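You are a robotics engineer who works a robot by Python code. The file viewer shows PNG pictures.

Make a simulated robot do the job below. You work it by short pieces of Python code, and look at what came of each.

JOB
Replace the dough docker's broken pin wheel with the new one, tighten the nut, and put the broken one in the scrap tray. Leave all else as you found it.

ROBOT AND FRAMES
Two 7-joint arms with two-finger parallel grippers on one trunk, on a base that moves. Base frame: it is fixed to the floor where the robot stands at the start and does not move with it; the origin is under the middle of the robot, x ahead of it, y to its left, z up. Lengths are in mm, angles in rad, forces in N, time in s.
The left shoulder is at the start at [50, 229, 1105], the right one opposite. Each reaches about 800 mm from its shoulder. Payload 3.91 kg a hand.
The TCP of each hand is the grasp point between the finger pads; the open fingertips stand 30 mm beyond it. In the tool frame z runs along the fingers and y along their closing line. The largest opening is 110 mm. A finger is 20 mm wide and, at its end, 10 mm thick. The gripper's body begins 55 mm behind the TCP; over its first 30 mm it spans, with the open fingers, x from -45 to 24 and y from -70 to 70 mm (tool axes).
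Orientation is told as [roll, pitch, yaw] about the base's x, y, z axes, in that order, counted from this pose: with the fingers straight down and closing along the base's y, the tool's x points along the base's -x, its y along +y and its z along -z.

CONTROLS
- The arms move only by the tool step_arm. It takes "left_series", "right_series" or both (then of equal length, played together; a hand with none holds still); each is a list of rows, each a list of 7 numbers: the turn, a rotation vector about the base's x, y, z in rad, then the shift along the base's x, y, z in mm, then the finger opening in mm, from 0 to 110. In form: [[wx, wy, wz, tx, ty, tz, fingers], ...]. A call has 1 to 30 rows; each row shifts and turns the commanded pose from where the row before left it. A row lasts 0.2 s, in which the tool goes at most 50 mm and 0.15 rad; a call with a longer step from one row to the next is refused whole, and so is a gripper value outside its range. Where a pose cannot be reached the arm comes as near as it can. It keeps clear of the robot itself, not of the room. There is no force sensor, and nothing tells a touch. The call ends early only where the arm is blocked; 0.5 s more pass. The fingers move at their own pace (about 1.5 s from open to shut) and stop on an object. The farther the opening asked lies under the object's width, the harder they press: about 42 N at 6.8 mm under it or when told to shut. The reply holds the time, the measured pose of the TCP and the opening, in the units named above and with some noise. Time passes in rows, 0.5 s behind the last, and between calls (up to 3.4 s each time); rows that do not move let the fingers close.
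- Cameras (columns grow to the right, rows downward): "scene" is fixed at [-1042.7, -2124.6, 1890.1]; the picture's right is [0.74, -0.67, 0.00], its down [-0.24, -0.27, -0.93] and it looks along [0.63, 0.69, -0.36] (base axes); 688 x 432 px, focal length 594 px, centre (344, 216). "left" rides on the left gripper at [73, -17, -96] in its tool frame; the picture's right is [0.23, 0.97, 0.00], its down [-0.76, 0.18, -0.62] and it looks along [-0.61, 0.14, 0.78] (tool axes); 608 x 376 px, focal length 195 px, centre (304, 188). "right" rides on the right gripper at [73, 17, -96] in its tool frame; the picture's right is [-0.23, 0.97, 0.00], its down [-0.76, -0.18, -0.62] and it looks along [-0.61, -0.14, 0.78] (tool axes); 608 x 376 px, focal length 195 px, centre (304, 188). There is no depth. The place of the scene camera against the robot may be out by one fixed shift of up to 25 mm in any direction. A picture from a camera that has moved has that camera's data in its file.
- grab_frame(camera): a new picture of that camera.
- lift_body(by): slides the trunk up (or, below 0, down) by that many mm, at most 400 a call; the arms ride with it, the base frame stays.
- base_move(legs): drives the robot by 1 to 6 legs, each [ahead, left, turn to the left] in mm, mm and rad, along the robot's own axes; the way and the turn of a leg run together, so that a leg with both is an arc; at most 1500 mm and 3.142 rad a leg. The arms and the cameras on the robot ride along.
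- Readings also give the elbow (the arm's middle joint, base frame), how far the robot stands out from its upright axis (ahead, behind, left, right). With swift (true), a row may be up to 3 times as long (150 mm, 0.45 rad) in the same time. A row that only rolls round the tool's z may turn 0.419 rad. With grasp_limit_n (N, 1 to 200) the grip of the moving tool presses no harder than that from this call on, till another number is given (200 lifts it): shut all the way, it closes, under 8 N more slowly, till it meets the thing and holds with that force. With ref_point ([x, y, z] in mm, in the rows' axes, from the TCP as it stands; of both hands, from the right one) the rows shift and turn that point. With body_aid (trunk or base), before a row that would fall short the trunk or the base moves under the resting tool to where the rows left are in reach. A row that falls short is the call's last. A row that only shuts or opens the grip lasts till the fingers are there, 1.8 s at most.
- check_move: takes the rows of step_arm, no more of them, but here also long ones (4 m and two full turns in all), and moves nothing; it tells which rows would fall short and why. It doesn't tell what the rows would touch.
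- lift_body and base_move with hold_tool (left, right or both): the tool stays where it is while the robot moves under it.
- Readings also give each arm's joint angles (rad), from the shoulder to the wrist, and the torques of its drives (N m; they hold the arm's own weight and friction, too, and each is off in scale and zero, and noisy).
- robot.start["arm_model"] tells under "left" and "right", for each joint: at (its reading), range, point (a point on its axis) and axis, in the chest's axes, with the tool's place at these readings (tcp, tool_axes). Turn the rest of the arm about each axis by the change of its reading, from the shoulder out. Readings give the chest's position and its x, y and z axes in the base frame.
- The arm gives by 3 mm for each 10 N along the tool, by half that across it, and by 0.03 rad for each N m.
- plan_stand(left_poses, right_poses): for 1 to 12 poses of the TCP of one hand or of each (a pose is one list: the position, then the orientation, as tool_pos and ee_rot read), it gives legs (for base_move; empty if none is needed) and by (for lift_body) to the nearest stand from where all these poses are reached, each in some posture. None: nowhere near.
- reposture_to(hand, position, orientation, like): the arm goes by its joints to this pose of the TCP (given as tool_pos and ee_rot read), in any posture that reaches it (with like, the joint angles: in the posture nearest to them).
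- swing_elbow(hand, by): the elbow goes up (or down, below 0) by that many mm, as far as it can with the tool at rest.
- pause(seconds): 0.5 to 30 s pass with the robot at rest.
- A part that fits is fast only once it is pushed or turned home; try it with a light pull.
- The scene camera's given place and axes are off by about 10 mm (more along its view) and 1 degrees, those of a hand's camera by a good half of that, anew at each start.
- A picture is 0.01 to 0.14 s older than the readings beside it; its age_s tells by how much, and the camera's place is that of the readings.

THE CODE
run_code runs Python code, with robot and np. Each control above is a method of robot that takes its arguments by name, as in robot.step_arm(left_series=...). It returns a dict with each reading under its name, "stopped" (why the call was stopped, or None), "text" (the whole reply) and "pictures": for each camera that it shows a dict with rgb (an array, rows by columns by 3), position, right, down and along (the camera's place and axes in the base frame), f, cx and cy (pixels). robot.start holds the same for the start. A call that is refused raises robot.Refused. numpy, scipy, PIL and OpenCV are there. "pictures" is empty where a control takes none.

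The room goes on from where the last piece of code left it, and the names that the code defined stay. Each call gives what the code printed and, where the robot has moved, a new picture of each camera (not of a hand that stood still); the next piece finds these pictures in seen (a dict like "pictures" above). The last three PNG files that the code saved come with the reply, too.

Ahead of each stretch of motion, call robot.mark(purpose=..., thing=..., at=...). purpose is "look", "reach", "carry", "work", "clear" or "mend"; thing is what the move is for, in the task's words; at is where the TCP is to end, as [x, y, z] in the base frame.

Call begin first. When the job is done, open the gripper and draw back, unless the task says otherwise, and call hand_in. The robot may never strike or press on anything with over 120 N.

Request:
begin()

```text
The code runs in /workdir/runs/start0.
time: 0.0
left_tool_pos: [472.7, 47.7, 1030.2]
left_ee_rot: [0.0, 0.0, -0.001]
left_opening: 110.1
left_joint angles: [1.768, 0.342, -1.475, 1.503, -1.395, 1.744, -1.957]
left_joint torques: [15.15, 1.02, 4.77, -0.83, -0.16, 0.07, 0.04]
left_elbow: [342.4, 313.5, 1167.2]
right_tool_pos: [340.4, -340.1, 1036.6]
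right_ee_rot: [-0.001, 0.0, -0.001]
right_opening: 110.3
right_joint angles: [-0.166, 2.0, 0.379, 2.121, -1.11, 1.508, -2.489]
right_joint torques: [6.76, 8.43, 5.68, -2.5, 0.14, 0.03, -0.11]
right_elbow: [90.9, -509.0, 1234.4]
trunk travel left (down, up): [-325.0, 178.0]
robot x, y, heading: [-1.1, 1.2, 0.004]
stands out: [517.0, 295.0, 376.0, 581.0]
chest position: [-0.2, -0.4, 1105.2]
chest axes: [[1.0, 0.0, 0.0], [0.0, 1.0, 0.0], [0.0, 0.0, 1.0]]
at 0 s; pictures: scene, right, left
```

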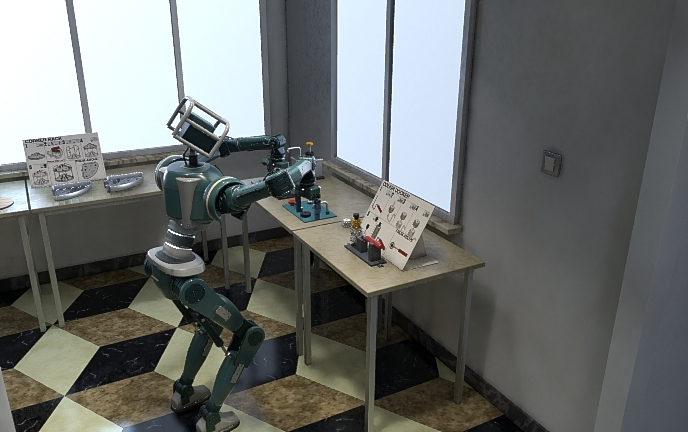

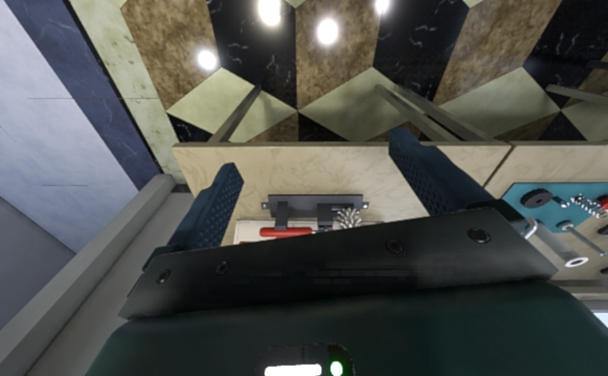

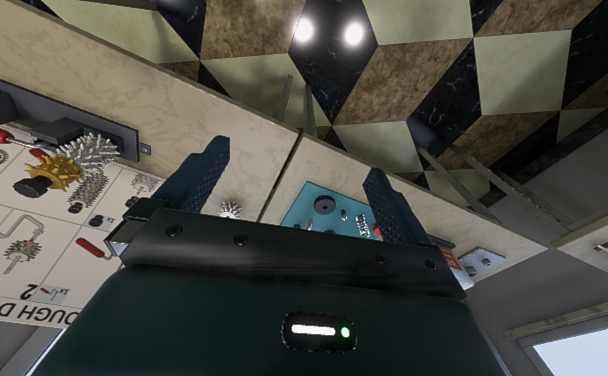

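```python
from PIL import Image
import cv2, json
print(robot.start.keys())
for k,v in robot.start['pictures'].items():
    print(k, {a:(b if a!='rgb' else b.shape) for a,b in v.items()})
print(robot.start['arm_model'])
def crop(pic, box, s, name):
    im=Image.fromarray(pic['rgb'] if isinstance(pic,dict) else pic).crop(box)
    im=im.resize((int(im.width*s),int(im.height*s)),Image.LANCZOS)
    im.save(name)
P=robot.start['pictures']
crop(P['scene'],(260,130,460,290),6,'a.png')
crop(P['left'],(0,60,300,340),4,'b.png')
crop(P['right'],(200,150,608,300),3,'c.png')
```

```text
dict_keys(['stopped', 'text', 'time', 'left_tool_pos', 'left_ee_rot', 'left_opening', 'left_joint angles', 'left_joint torques', 'left_elbow', 'right_tool_pos', 'right_ee_rot', 'right_opening', 'right_joint angles', 'right_joint torques', 'right_elbow', 'trunk travel left (down, up)', 'robot x, y, heading', 'stands out', 'chest position', 'chest axes', 'pictures', 'arm_model'])
scene {'position': array([-1042.7, -2124.6,  1890.1]), 'right': array([ 0.742 , -0.6704,  0.    ]), 'down': array([-0.2416, -0.2674, -0.9328]), 'along': array([ 0.6254,  0.6921, -0.3604]), 'f': 593.5, 'cx': 344.0, 'cy': 216.0, 'age_s': 0.071, 'rgb': (432, 688, 3)}
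right {'position': array([ 267.7, -321.8, 1132.3]), 'right': array([0.2293, 0.9734, 0.0013]), 'down': array([ 0.7606, -0.18  ,  0.6238]), 'along': array([ 0.6073, -0.1421, -0.7817]), 'f': 195.0, 'cx': 304.0, 'cy': 188.0, 'age_s': 0.037, 'rgb': (376, 608, 3)}
left {'position': array([ 399.6,   30.1, 1127.3]), 'right': array([-2.265e-01,  9.740e-01, -7.000e-04]), 'down': array([0.7612, 0.1774, 0.6239]), 'along': array([ 0.6077,  0.1408, -0.7815]), 'f': 195.0, 'cx': 304.0, 'cy': 188.0, 'age_s': 0.025, 'rgb': (376, 608, 3)}
{'left': {'at': [1.76872, 0.34261, -1.47498, 1.5029, -1.39399, 1.74323, -1.95704], 'range': [[-1.15192, 2.96706], [-0.40143, 2.56563], [-2.56563, 2.56563], [0.03491, 2.51327], [-2.86234, 2.86234], [-2.00713, 2.00713], [-3.00197, 3.00197]], 'point': [[50.0, 164.6, 0.0], [50.0, 229.0, 0.0], [135.9, 260.2, 17.2], [342.5, 314.4, 60.6], [396.1, 234.8, 80.6], [471.8, 48.6, 115.7], [471.8, 48.6, 60.7]], 'axis': [[0.0, -1.0, 0.0], [-0.1967, 0.0, 0.9805], [-0.9235, -0.336, -0.1853], [0.2273, -0.0902, -0.9696], [-0.371, 0.9126, -0.1719], [0.9263, 0.3767, 0.0007], [-0.0007, -0.0001, 1.0]], 'slides': [False, False, False, False, False, False, False], 'tcp': [471.9, 48.6, -74.3], 'tool_axes': [[-1.0, 0.0, -0.0007], [0.0, 1.0, 0.0001], [0.0007, 0.0001, -1.0]]}, 'right': {'at': [-0.16581, 2.00085, 0.37839, 2.12058, -1.1102, 1.50744, -2.48884], 'range': [[-1.15192, 2.96706], [-0.40143, 2.56563], [-2.56563, 2.56563], [0.03491, 2.51327], [-2.86234, 2.86234], [-2.00713, 2.00713], [-3.00197, 3.00197]], 'point': [[50.0, -164.6, 0.0], [50.0, -229.0, 0.0], [56.4, -313.5, 38.2], [90.8, -507.7, 131.0], [178.2, -463.4, 133.8], [339.9, -339.7, 120.9], [339.9, -339.7, 65.9]], 'axis': [[0.0, -1.0, 0.0], [-0.9863, 0.0, 0.165], [0.0688, -0.9089, 0.4112], [-0.225, 0.3874, 0.894], [0.7927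, 0.6063, -0.0632], [-0.6075, 0.7943, 0.0001], [0.0, 0.0001, -1.0]], 'slides': [False, False, False, False, False, False, False], 'tcp': [339.9, -339.7, -69.1], 'tool_axes': [[-1.0, -0.0001, 0.0], [-0.0001, 1.0, 0.0001], [0.0, 0.0001, -1.0]]}}
at 0 s; pictures: a.png, b.png, c.png
```

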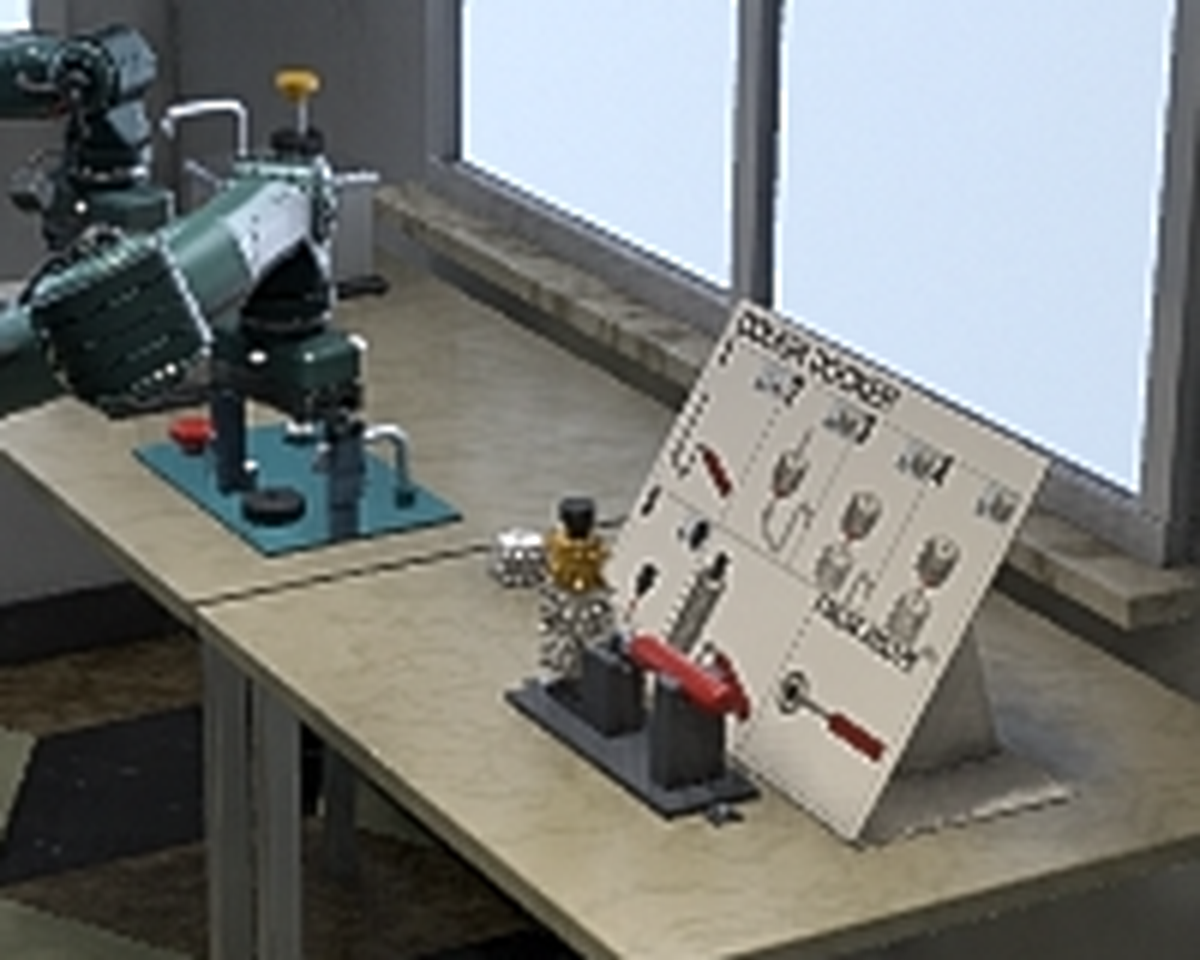

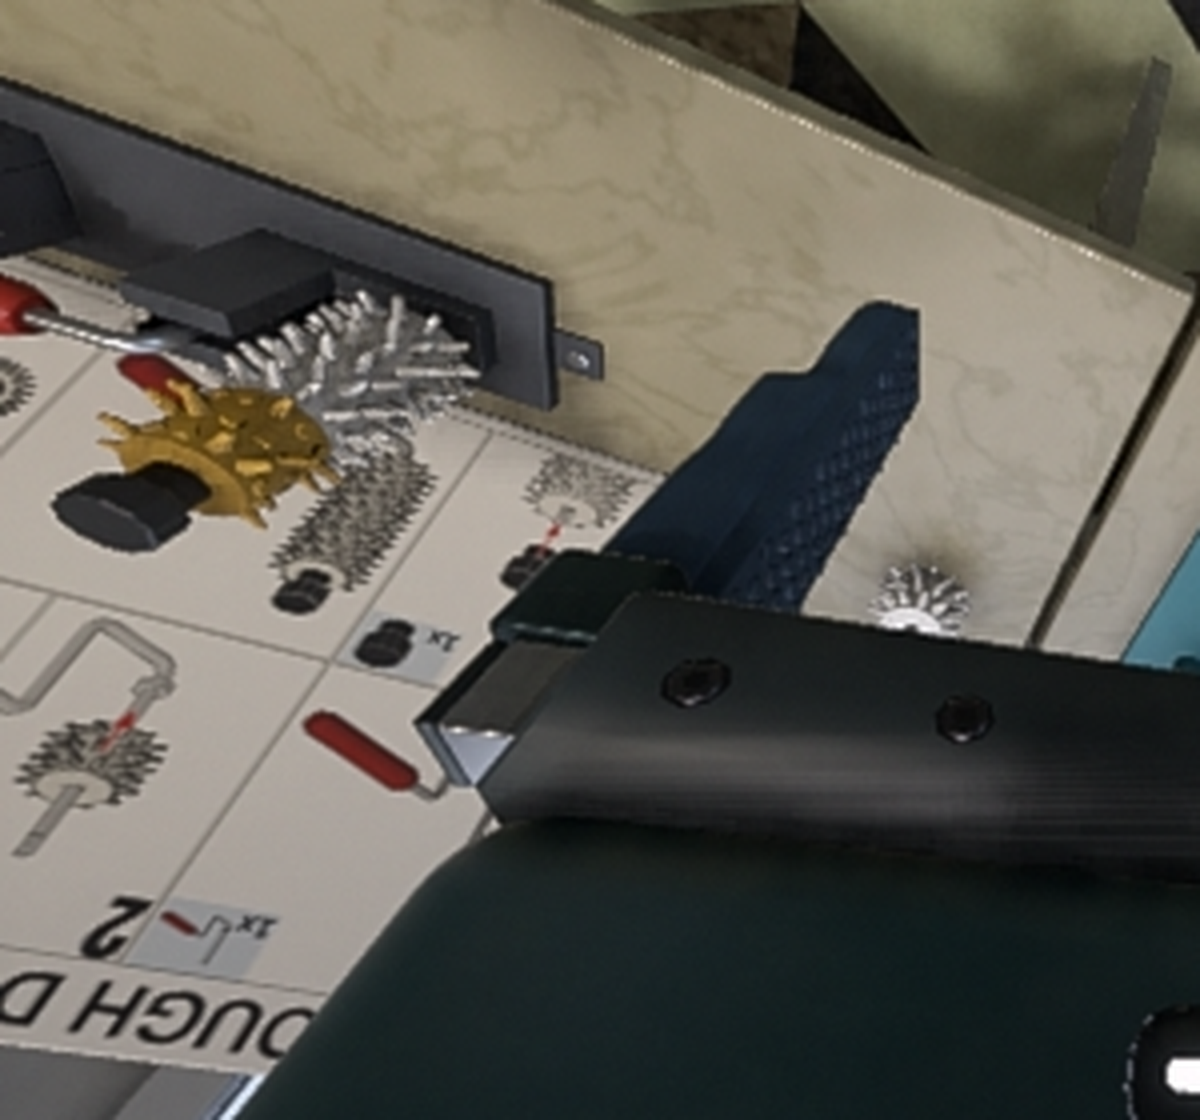

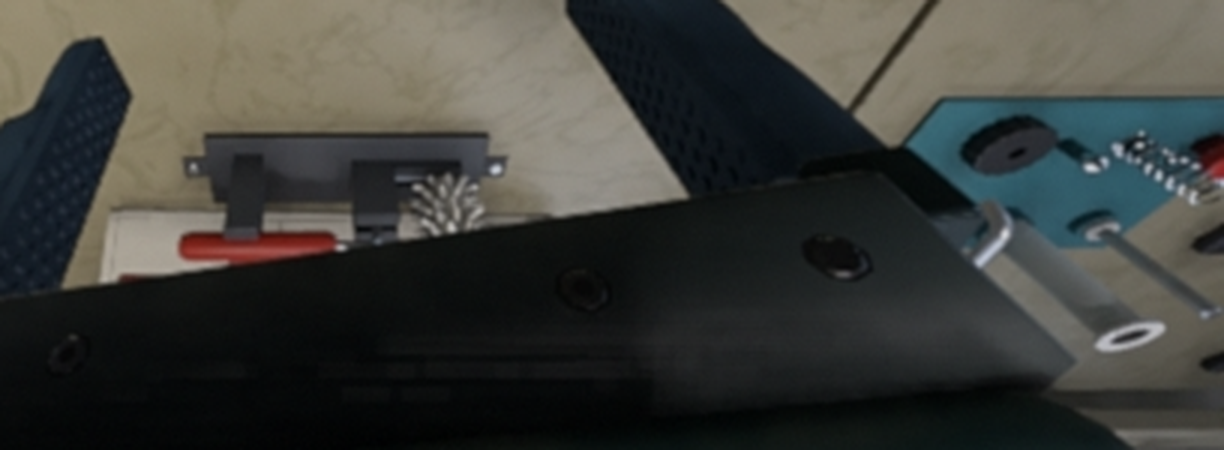

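```python
def avg(cam,n=6):
    fr=[robot.grab_frame(camera=cam) for i in range(n)]
    ps=[f['pictures'][cam] for f in fr]
    p=dict(ps[-1]); p['rgb']=np.clip(np.mean([q['rgb'].astype(float) for q in ps],0)+.5,0,255).astype(np.uint8)
    for k in ['position','right','down','along']:
        p[k]=np.mean([q[k] for q in ps],0)
    return p
S0=avg('scene'); L0=avg('left'); R0=avg('right')
crop(L0,(270,160,530,310),5,'a.png')
crop(S0,(220,110,380,250),7,'b.png')
crop(R0,(480,150,608,320),6,'c.png')
```

```text
at 0 s; pictures: a.png, b.png, c.png
```

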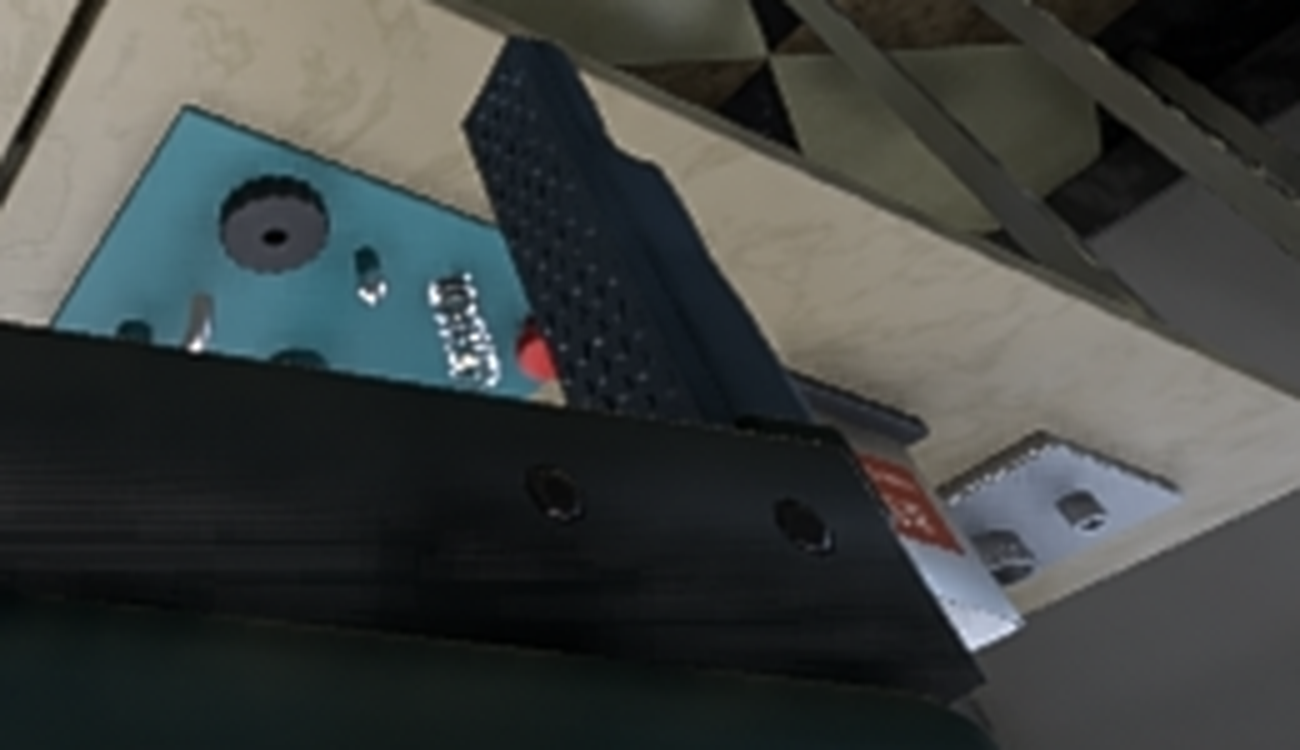

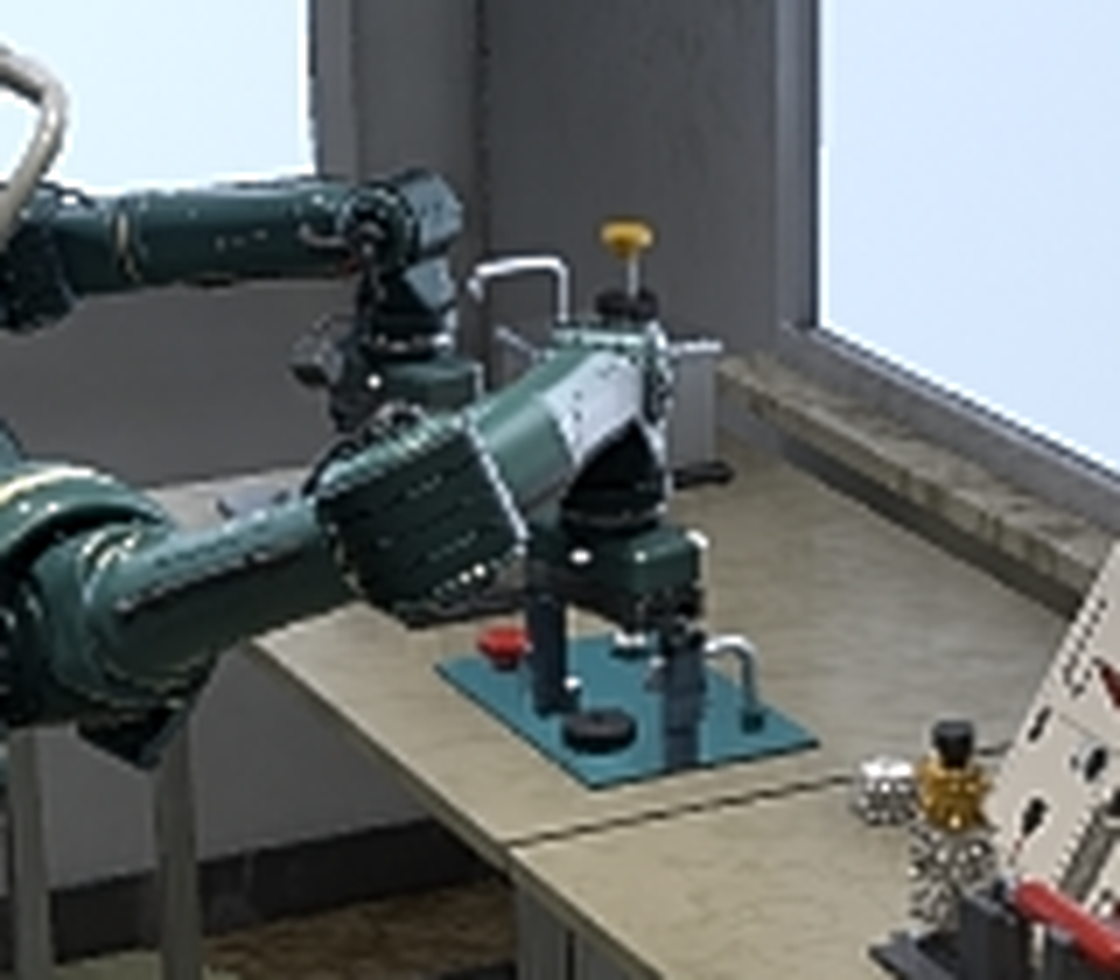

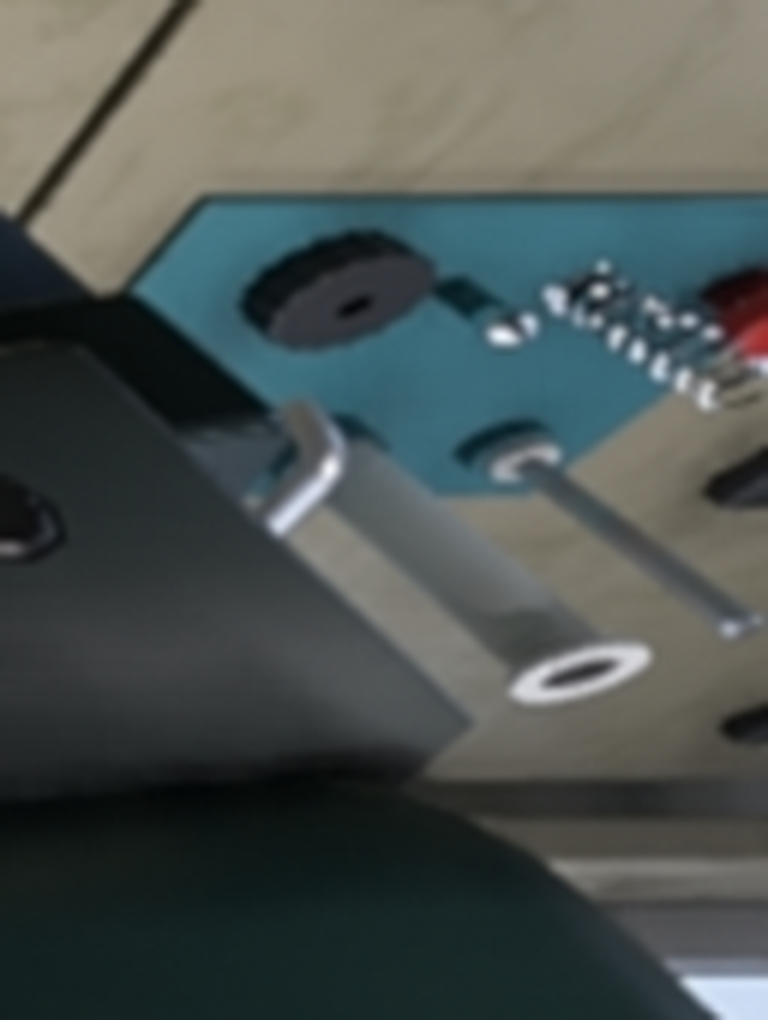

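```python
def ray(p,u,v):
    d=p['along']+p['right']*(u-p['cx'])/p['f']+p['down']*(v-p['cy'])/p['f']
    return np.array(p['position']),d/np.linalg.norm(d)
def tri(*obs):
    A=np.zeros((3,3));b=np.zeros(3)
    rs=[ray(*o) for o in obs]
    for o,d in rs:
        M=np.eye(3)-np.outer(d,d);A+=M;b+=M@o
    x=np.linalg.solve(A,b)
    return x.round(1),[round(float(np.linalg.norm(np.cross(x-o,d))),1) for o,d in rs]
def onz(p,u,v,z):
    o,d=ray(p,u,v);return (o+d*(z-o[2])/d[2]).round(1)
def proj(p,X):
    r=np.array(X,float)-p['position']
    z=r@p['along']
    return np.array([p['cx']+p['f']*(r@p['right'])/z,p['cy']+p['f']*(r@p['down'])/z])
print('nut top',tri((S0,260+576/6,130+502/6),(L0,105/4,60+515/4)))
print('new wheel top',tri((S0,260+520/6,130+540/6),(L0,915/4,60+628/4)))
print('teal corner',tri((S0,220+590/7,110+785/7),(L0,270+187/5,160+105/5),(R0,480+205/6,150+197/6)))
print('teal corner',tri((L0,270+187/5,160+105/5),(R0,480+205/6,150+197/6)))
print('stand corner',tri((L0,552/4,60+283/4),(R0,200+488/3,150+134/3)))
print('stand screw',tri((L0,580/4,60+357/4),(R0,200+495/3,150+169/3)))
crop(S0,(0,110,240,260),5,'a.png')
crop(S0,(330,170,500,310),7,'b.png')
crop(L0,(0,0,608,376),2.2,'c.png')
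```

```text
nut top (array([ 661. , -309.9,  927. ]), [13.7, 13.7])
new wheel top (array([815.8, -77.3, 789.1]), [12.6, 12.6])
teal corner (array([666.4,  95.6, 767.1]), [21.3, 7.6, 13.7])
teal corner (array([655.6,  98.7, 765.6]), [2.9, 2.9])
stand corner (array([ 617.1, -251. ,  758.4]), [3.0, 3.0])
stand screw (array([ 656.7, -247.2,  760.7]), [2.2, 2.2])
at 0 s; pictures: a.png, b.png, c.png
```

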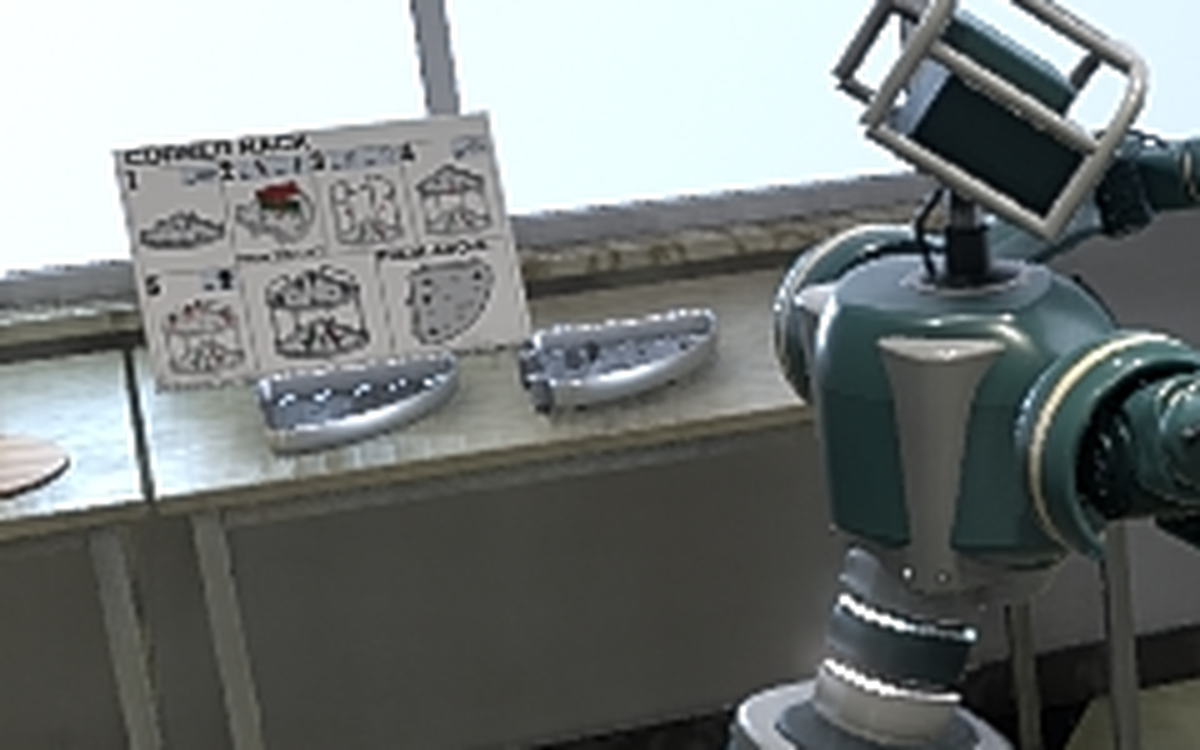

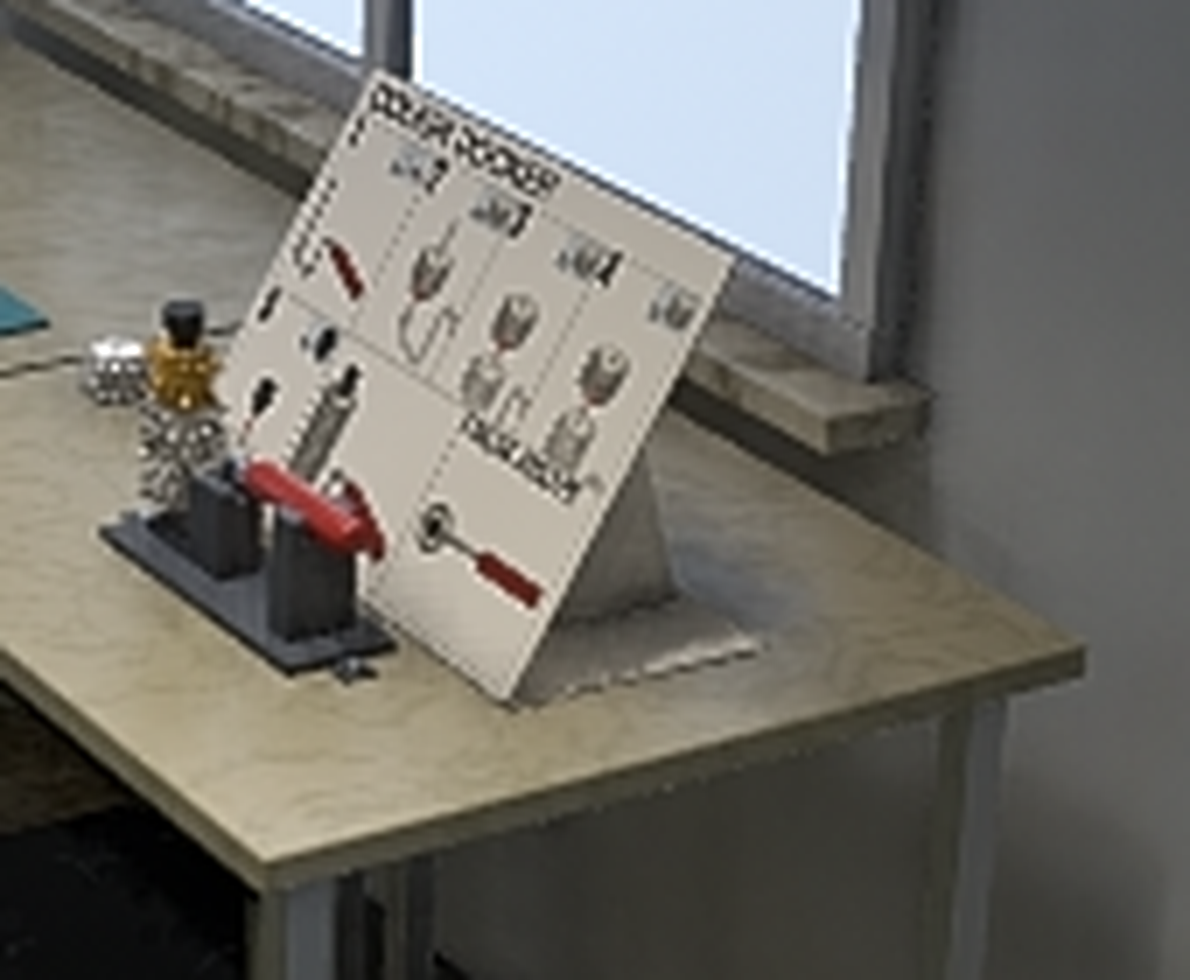

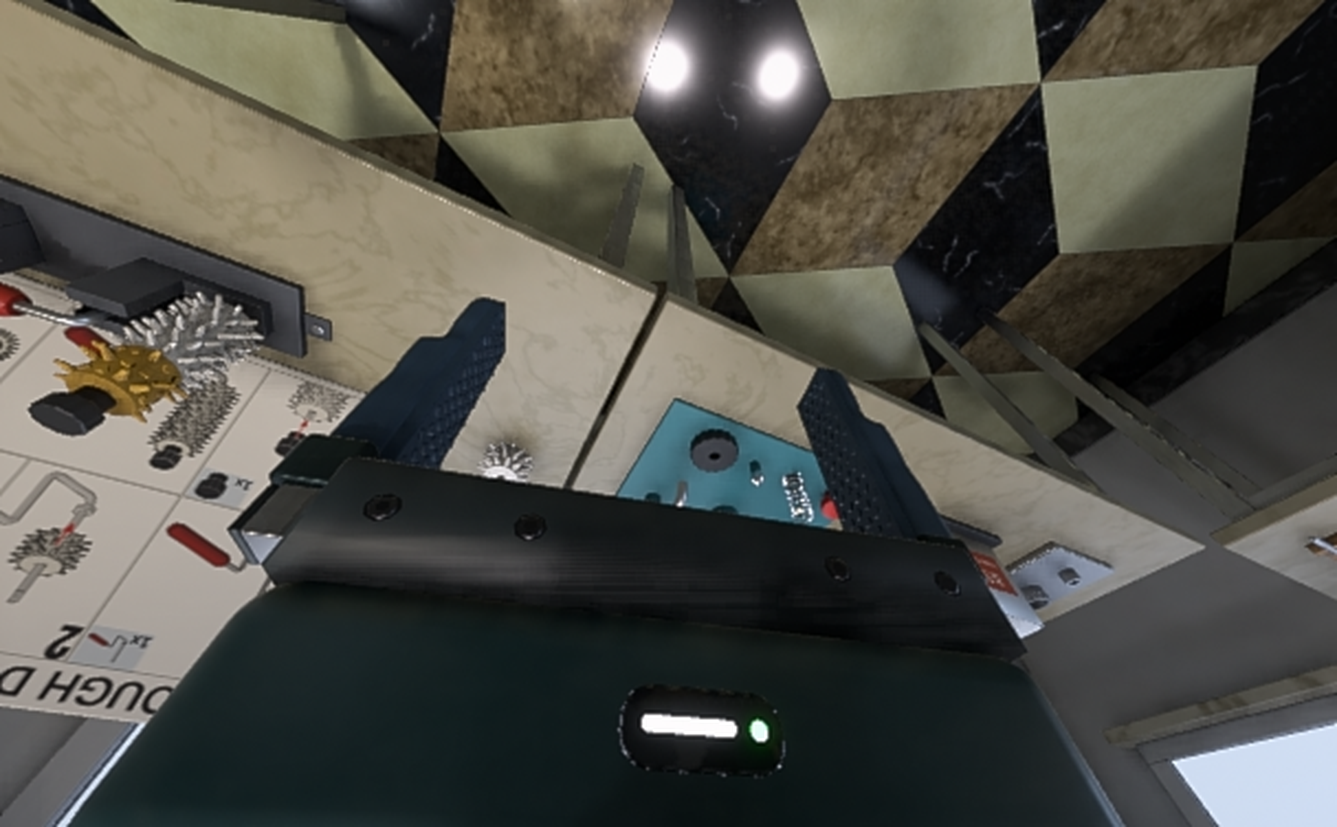

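```python
crop(L0,(270,110,330,160),12,'a.png')
crop(R0,(490,125,550,175),12,'b.png')
im=Image.fromarray(L0['rgb']).crop((415,220,495,300)).resize((960,960),Image.BICUBIC).rotate(180); im.save('c.png')
for z in (750,760):
    print(z,'edge',onz(L0,298,130,z),onz(R0,513,143,z),onz(R0,172,146,z),'tray corner',onz(L0,270+925/5,160+432/5,z+15),onz(S0,220+408/7,110+625/7,z))
```

```text
750 edge [551.1  52.8 750. ] [547.9  68.1 750. ] [ 387.9 -639.6  750. ] tray corner [801.5 607.3 765. ] [834.1 515.9 750. ]
760 edge [547.1  52.2 760. ] [540.6  57.9 760. ] [ 384.7 -631.3  760. ] tray corner [790.4 591.3 775. ] [817.7 492.8 760. ]
at 0 s; pictures: a.png, b.png, c.png
```

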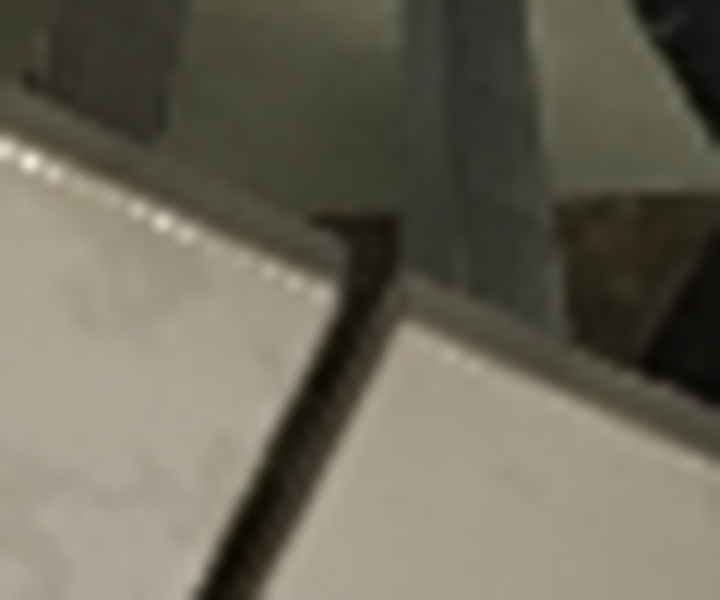

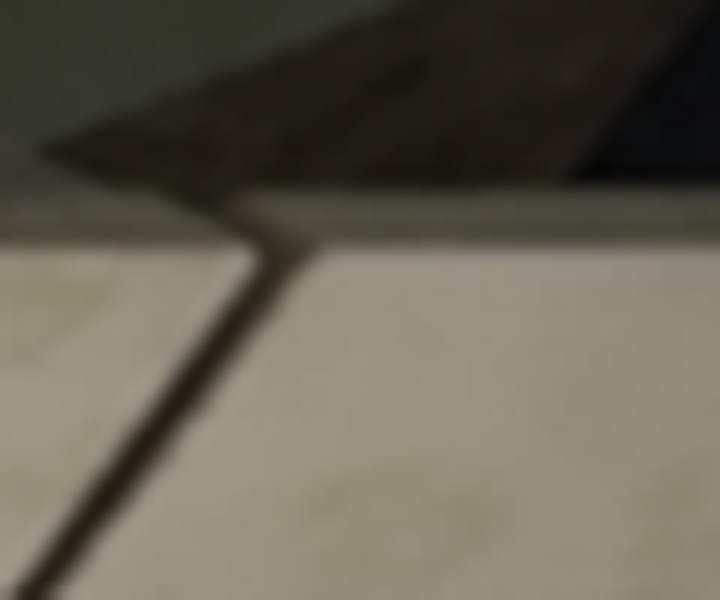

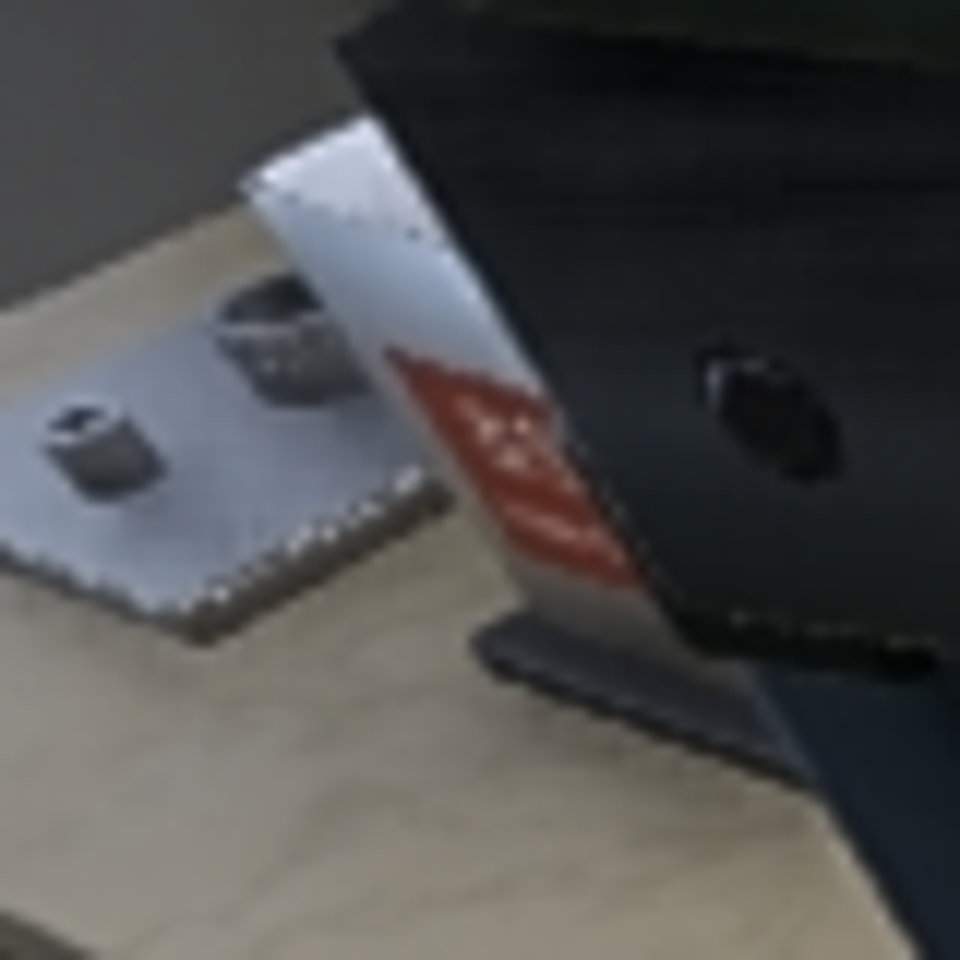

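```python
for z in (900,920,940,960): print(z,onz(L0,105/4,60+515/4,z), onz(S0,260+576/6,130+502/6,z))
print('card TL',tri((S0,330+375/7,170+70/7),(L0,66,328)))
print('card BL/BR',onz(R0,200+110/3,150+208/3,755),onz(S0,330+510/7,170+705/7,755))
print('scene: table corner',onz(S0,330+268/7,170+868/7,755),onz(S0,330+1085/7,170+648/7,755),onz(S0,260+200/6,130+605/6,755))
print('knee',onz(S0,262,332,420), onz(S0,235,420,30))
r=robot.plan_stand(left_poses=[[650,-300,890,0,0,-0.8],[816,-77,775,0,0,-0.2]],right_poses=[[650,-300,930,0,0,0]])
print(r)
import inspect
print([m for m in dir(robot) if not m.startswith('_')])
```

```text
900 [ 672.2 -333.8  900. ] [ 737.4 -238.4  900. ]
920 [ 648.2 -301.8  920. ] [ 701.4 -276.5  920. ]
940 [ 624.2 -269.8  940. ] [ 665.4 -314.6  940. ]
960 [ 600.3 -237.8  960. ] [ 629.5 -352.7  960. ]
card TL (array([ 878.2, -273.7, 1029.4]), [13.2, 13.2])
card BL/BR [ 627.5 -602.4  755. ] [ 678.1 -596.5  755. ]
scene: table corner [ 423.8 -645.1  755. ] [1006.4 -784.6  755. ] [602.1  72.3 755. ]
knee [ 245.8 -140.5  420. ] [  66.4 -149.    30. ]
{'stopped': None, 'text': 'legs: [[300.0, -225.0, 0.0]]\nby: 0.0', 'legs': [[300.0, -225.0, 0.0]], 'by': 0.0, 'pictures': {}}
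['Refused', 'start']
at 0 s; pictures: scene
```

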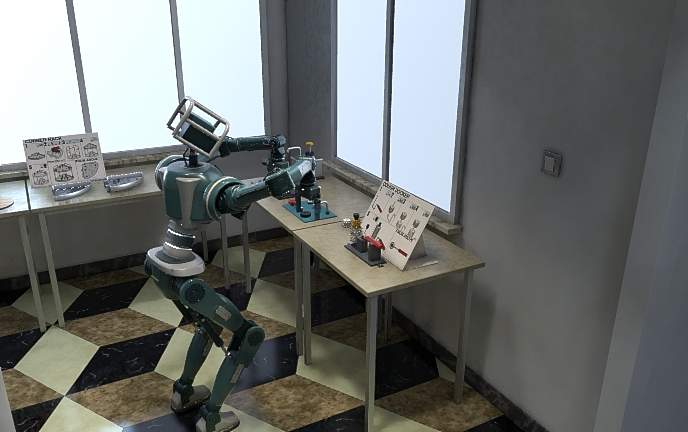

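```python
from scipy.spatial.transform import Rotation as Rot
RD=np.diag([-1.,1,-1])
def Rof(e): return Rot.from_euler('xyz',e).as_matrix()@RD
st=robot.start
last=dict(st)
cmd={h:{'p':np.array(st[h+'_tool_pos'],float),'e':np.array([0.,0.,0.]),'g':110.} for h in ('left','right')}
def mkrows(h,wps,vmax=40.,wmax=0.14,ease=True,n=None):
    """wps: list of (pos, euler(unwrapped), opening); piecewise-linear path, eased timing"""
    c=cmd[h]; K=[np.r_[c['p'],c['e'],c['g']]]+[np.r_[np.array(p,float),np.array(e,float),g] for p,e,g in wps]
    K=np.array(K); d=np.diff(K,axis=0)
    cost=np.maximum(np.maximum(np.linalg.norm(d[:,:3],axis=1)/vmax,np.linalg.norm(d[:,3:6],axis=1)/wmax),1e-3)
    s=np.r_[0,np.cumsum(cost)]
    if n is None: n=int(np.ceil(s[-1]+(1.0 if ease else 0)))
    n=max(n,1)
    w=np.ones(n)
    if ease and n>=3: w[0]=w[-1]=0.5
    t=np.r_[0,np.cumsum(w)]/w.sum()*s[-1]
    Q=np.array([np.interp(t,s,K[:,i]) for i in range(7)]).T
    rows=[]
    for a,b in zip(Q[:-1],Q[1:]):
        wv=Rot.from_matrix(Rof(b[3:6])@Rof(a[3:6]).T).as_rotvec()
        rows.append([float(x) for x in np.r_[wv,b[:3]-a[:3],np.clip(b[6],0,110)]])
    return rows,Q[-1]
def show(r,hands=('left','right')):
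    print('t',r['time'],'stopped',r['stopped'])
    for h in hands:
        print(h,r[h+'_tool_pos'],r[h+'_ee_rot'],'open',r[h+'_opening'],'cmd',cmd[h]['p'].round(1),cmd[h]['e'].round(3),cmd[h]['g'])
        print('   q',r[h+'_joint angles'],'tau',r[h+'_joint torques'],'elbow',r[h+'_elbow'])
def play(ser,**kw):
    global last
    n=max(len(v) for v in ser.values())
    ser={h:v+[[0,0,0,0,0,0,v[-1][6]]]*(n-len(v)) for h,v in ser.items()}
    for i in range(0,n,30):
        r=robot.step_arm(**{h+'_series':v[i:i+30] for h,v in ser.items()},**kw); last=r
        if r['stopped']: print('STOPPED',r['text']); break
    return r
def go(h,wps,vmax=40.,wmax=0.14,ease=True,n=None,quiet=False,**kw):
    rows,q=mkrows(h,wps,vmax,wmax,ease,n)
    r=play({h:rows},**kw)
    cmd[h]={'p':q[:3].copy(),'e':q[3:6].copy(),'g':float(q[6])}
    if not quiet: show(r,(h,))
    return r
def chk(h,wps,**kw):
    rows,q=mkrows(h,wps,vmax=150,wmax=0.45,ease=False)
    print(robot.check_move(**{h+'_series':rows},**kw)['text'])
tgt=[([480,250,1070],[0,-0.4,0],110)]
chk('left',tgt)
robot.mark(purpose='look',thing='scrap tray',at=[480,250,1070])
r=go('left',tgt)
print(r['text'])
```

```text
every row is in reach
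t 1.9 stopped None
left [478.5, 250.0, 1071.1] [0.0, -0.4, 0.003] open 110.1 cmd [ 480.  250. 1070.] [ 0.  -0.4  0. ] 110.0
   q [1.808, 0.99, -1.398, 1.927, -1.642, 1.635, -2.211] tau [11.32, -0.83, 4.41, -1.4, -0.53, -0.16, 0.01] elbow [231.8, 476.5, 1151.7]
time: 1.9
left_tool_pos: [478.5, 250.0, 1071.1]
left_ee_rot: [0.0, -0.4, 0.003]
left_opening: 110.1
left_joint angles: [1.808, 0.99, -1.398, 1.927, -1.642, 1.635, -2.211]
left_joint torques: [11.32, -0.83, 4.41, -1.4, -0.53, -0.16, 0.01]
left_elbow: [231.8, 476.5, 1151.7]
right_tool_pos: [340.4, -340.1, 1036.7]
right_ee_rot: [-0.001, 0.0, -0.001]
right_opening: 110.3
right_joint angles: [-0.166, 2.0, 0.379, 2.121, -1.11, 1.508, -2.489]
right_joint torques: [6.33, 8.86, 5.49, -2.37, 0.1, 0.04, -0.07]
right_elbow: [90.9, -509.0, 1234.4]
left joints allow a turn about the tool's z of: [0.698, -5.236]
trunk travel left (down, up): [-325.0, 178.0]
robot x, y, heading: [-1.1, 1.2, 0.004]
stands out: [499.0, 295.0, 543.0, 581.0]
chest position: [-0.2, -0.5, 1105.2]
chest axes: [[1.0, 0.0, 0.0], [0.0, 1.0, 0.0001], [0.0, -0.0001, 1.0]]
at 2 s; pictures: scene, left
```

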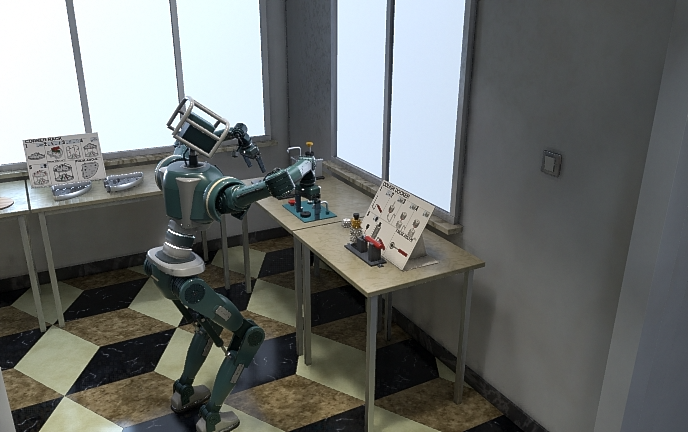

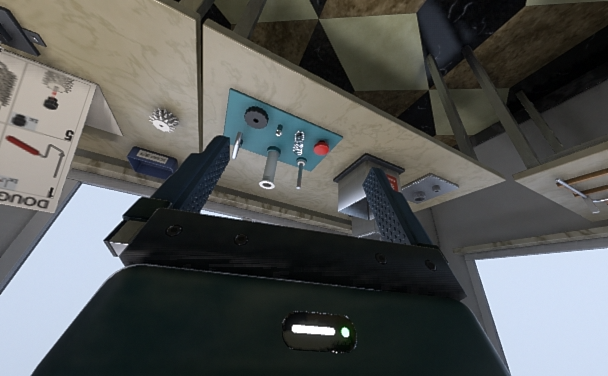

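```python
L1=avg('left',8)
def cropr(pic,box,s,name,rot=180):
    im=Image.fromarray(pic['rgb']).crop(box); im=im.resize((int(im.width*s),int(im.height*s)),Image.BICUBIC).rotate(rot); im.save(name)
crop(L1,(110,95,210,195),10,'a.png')
cropr(L1,(120,135,190,190),16,'b.png')
crop(L1,(0,0,240,230),5,'c.png')
```

```text
at 2 s; pictures: a.png, b.png, c.png
```

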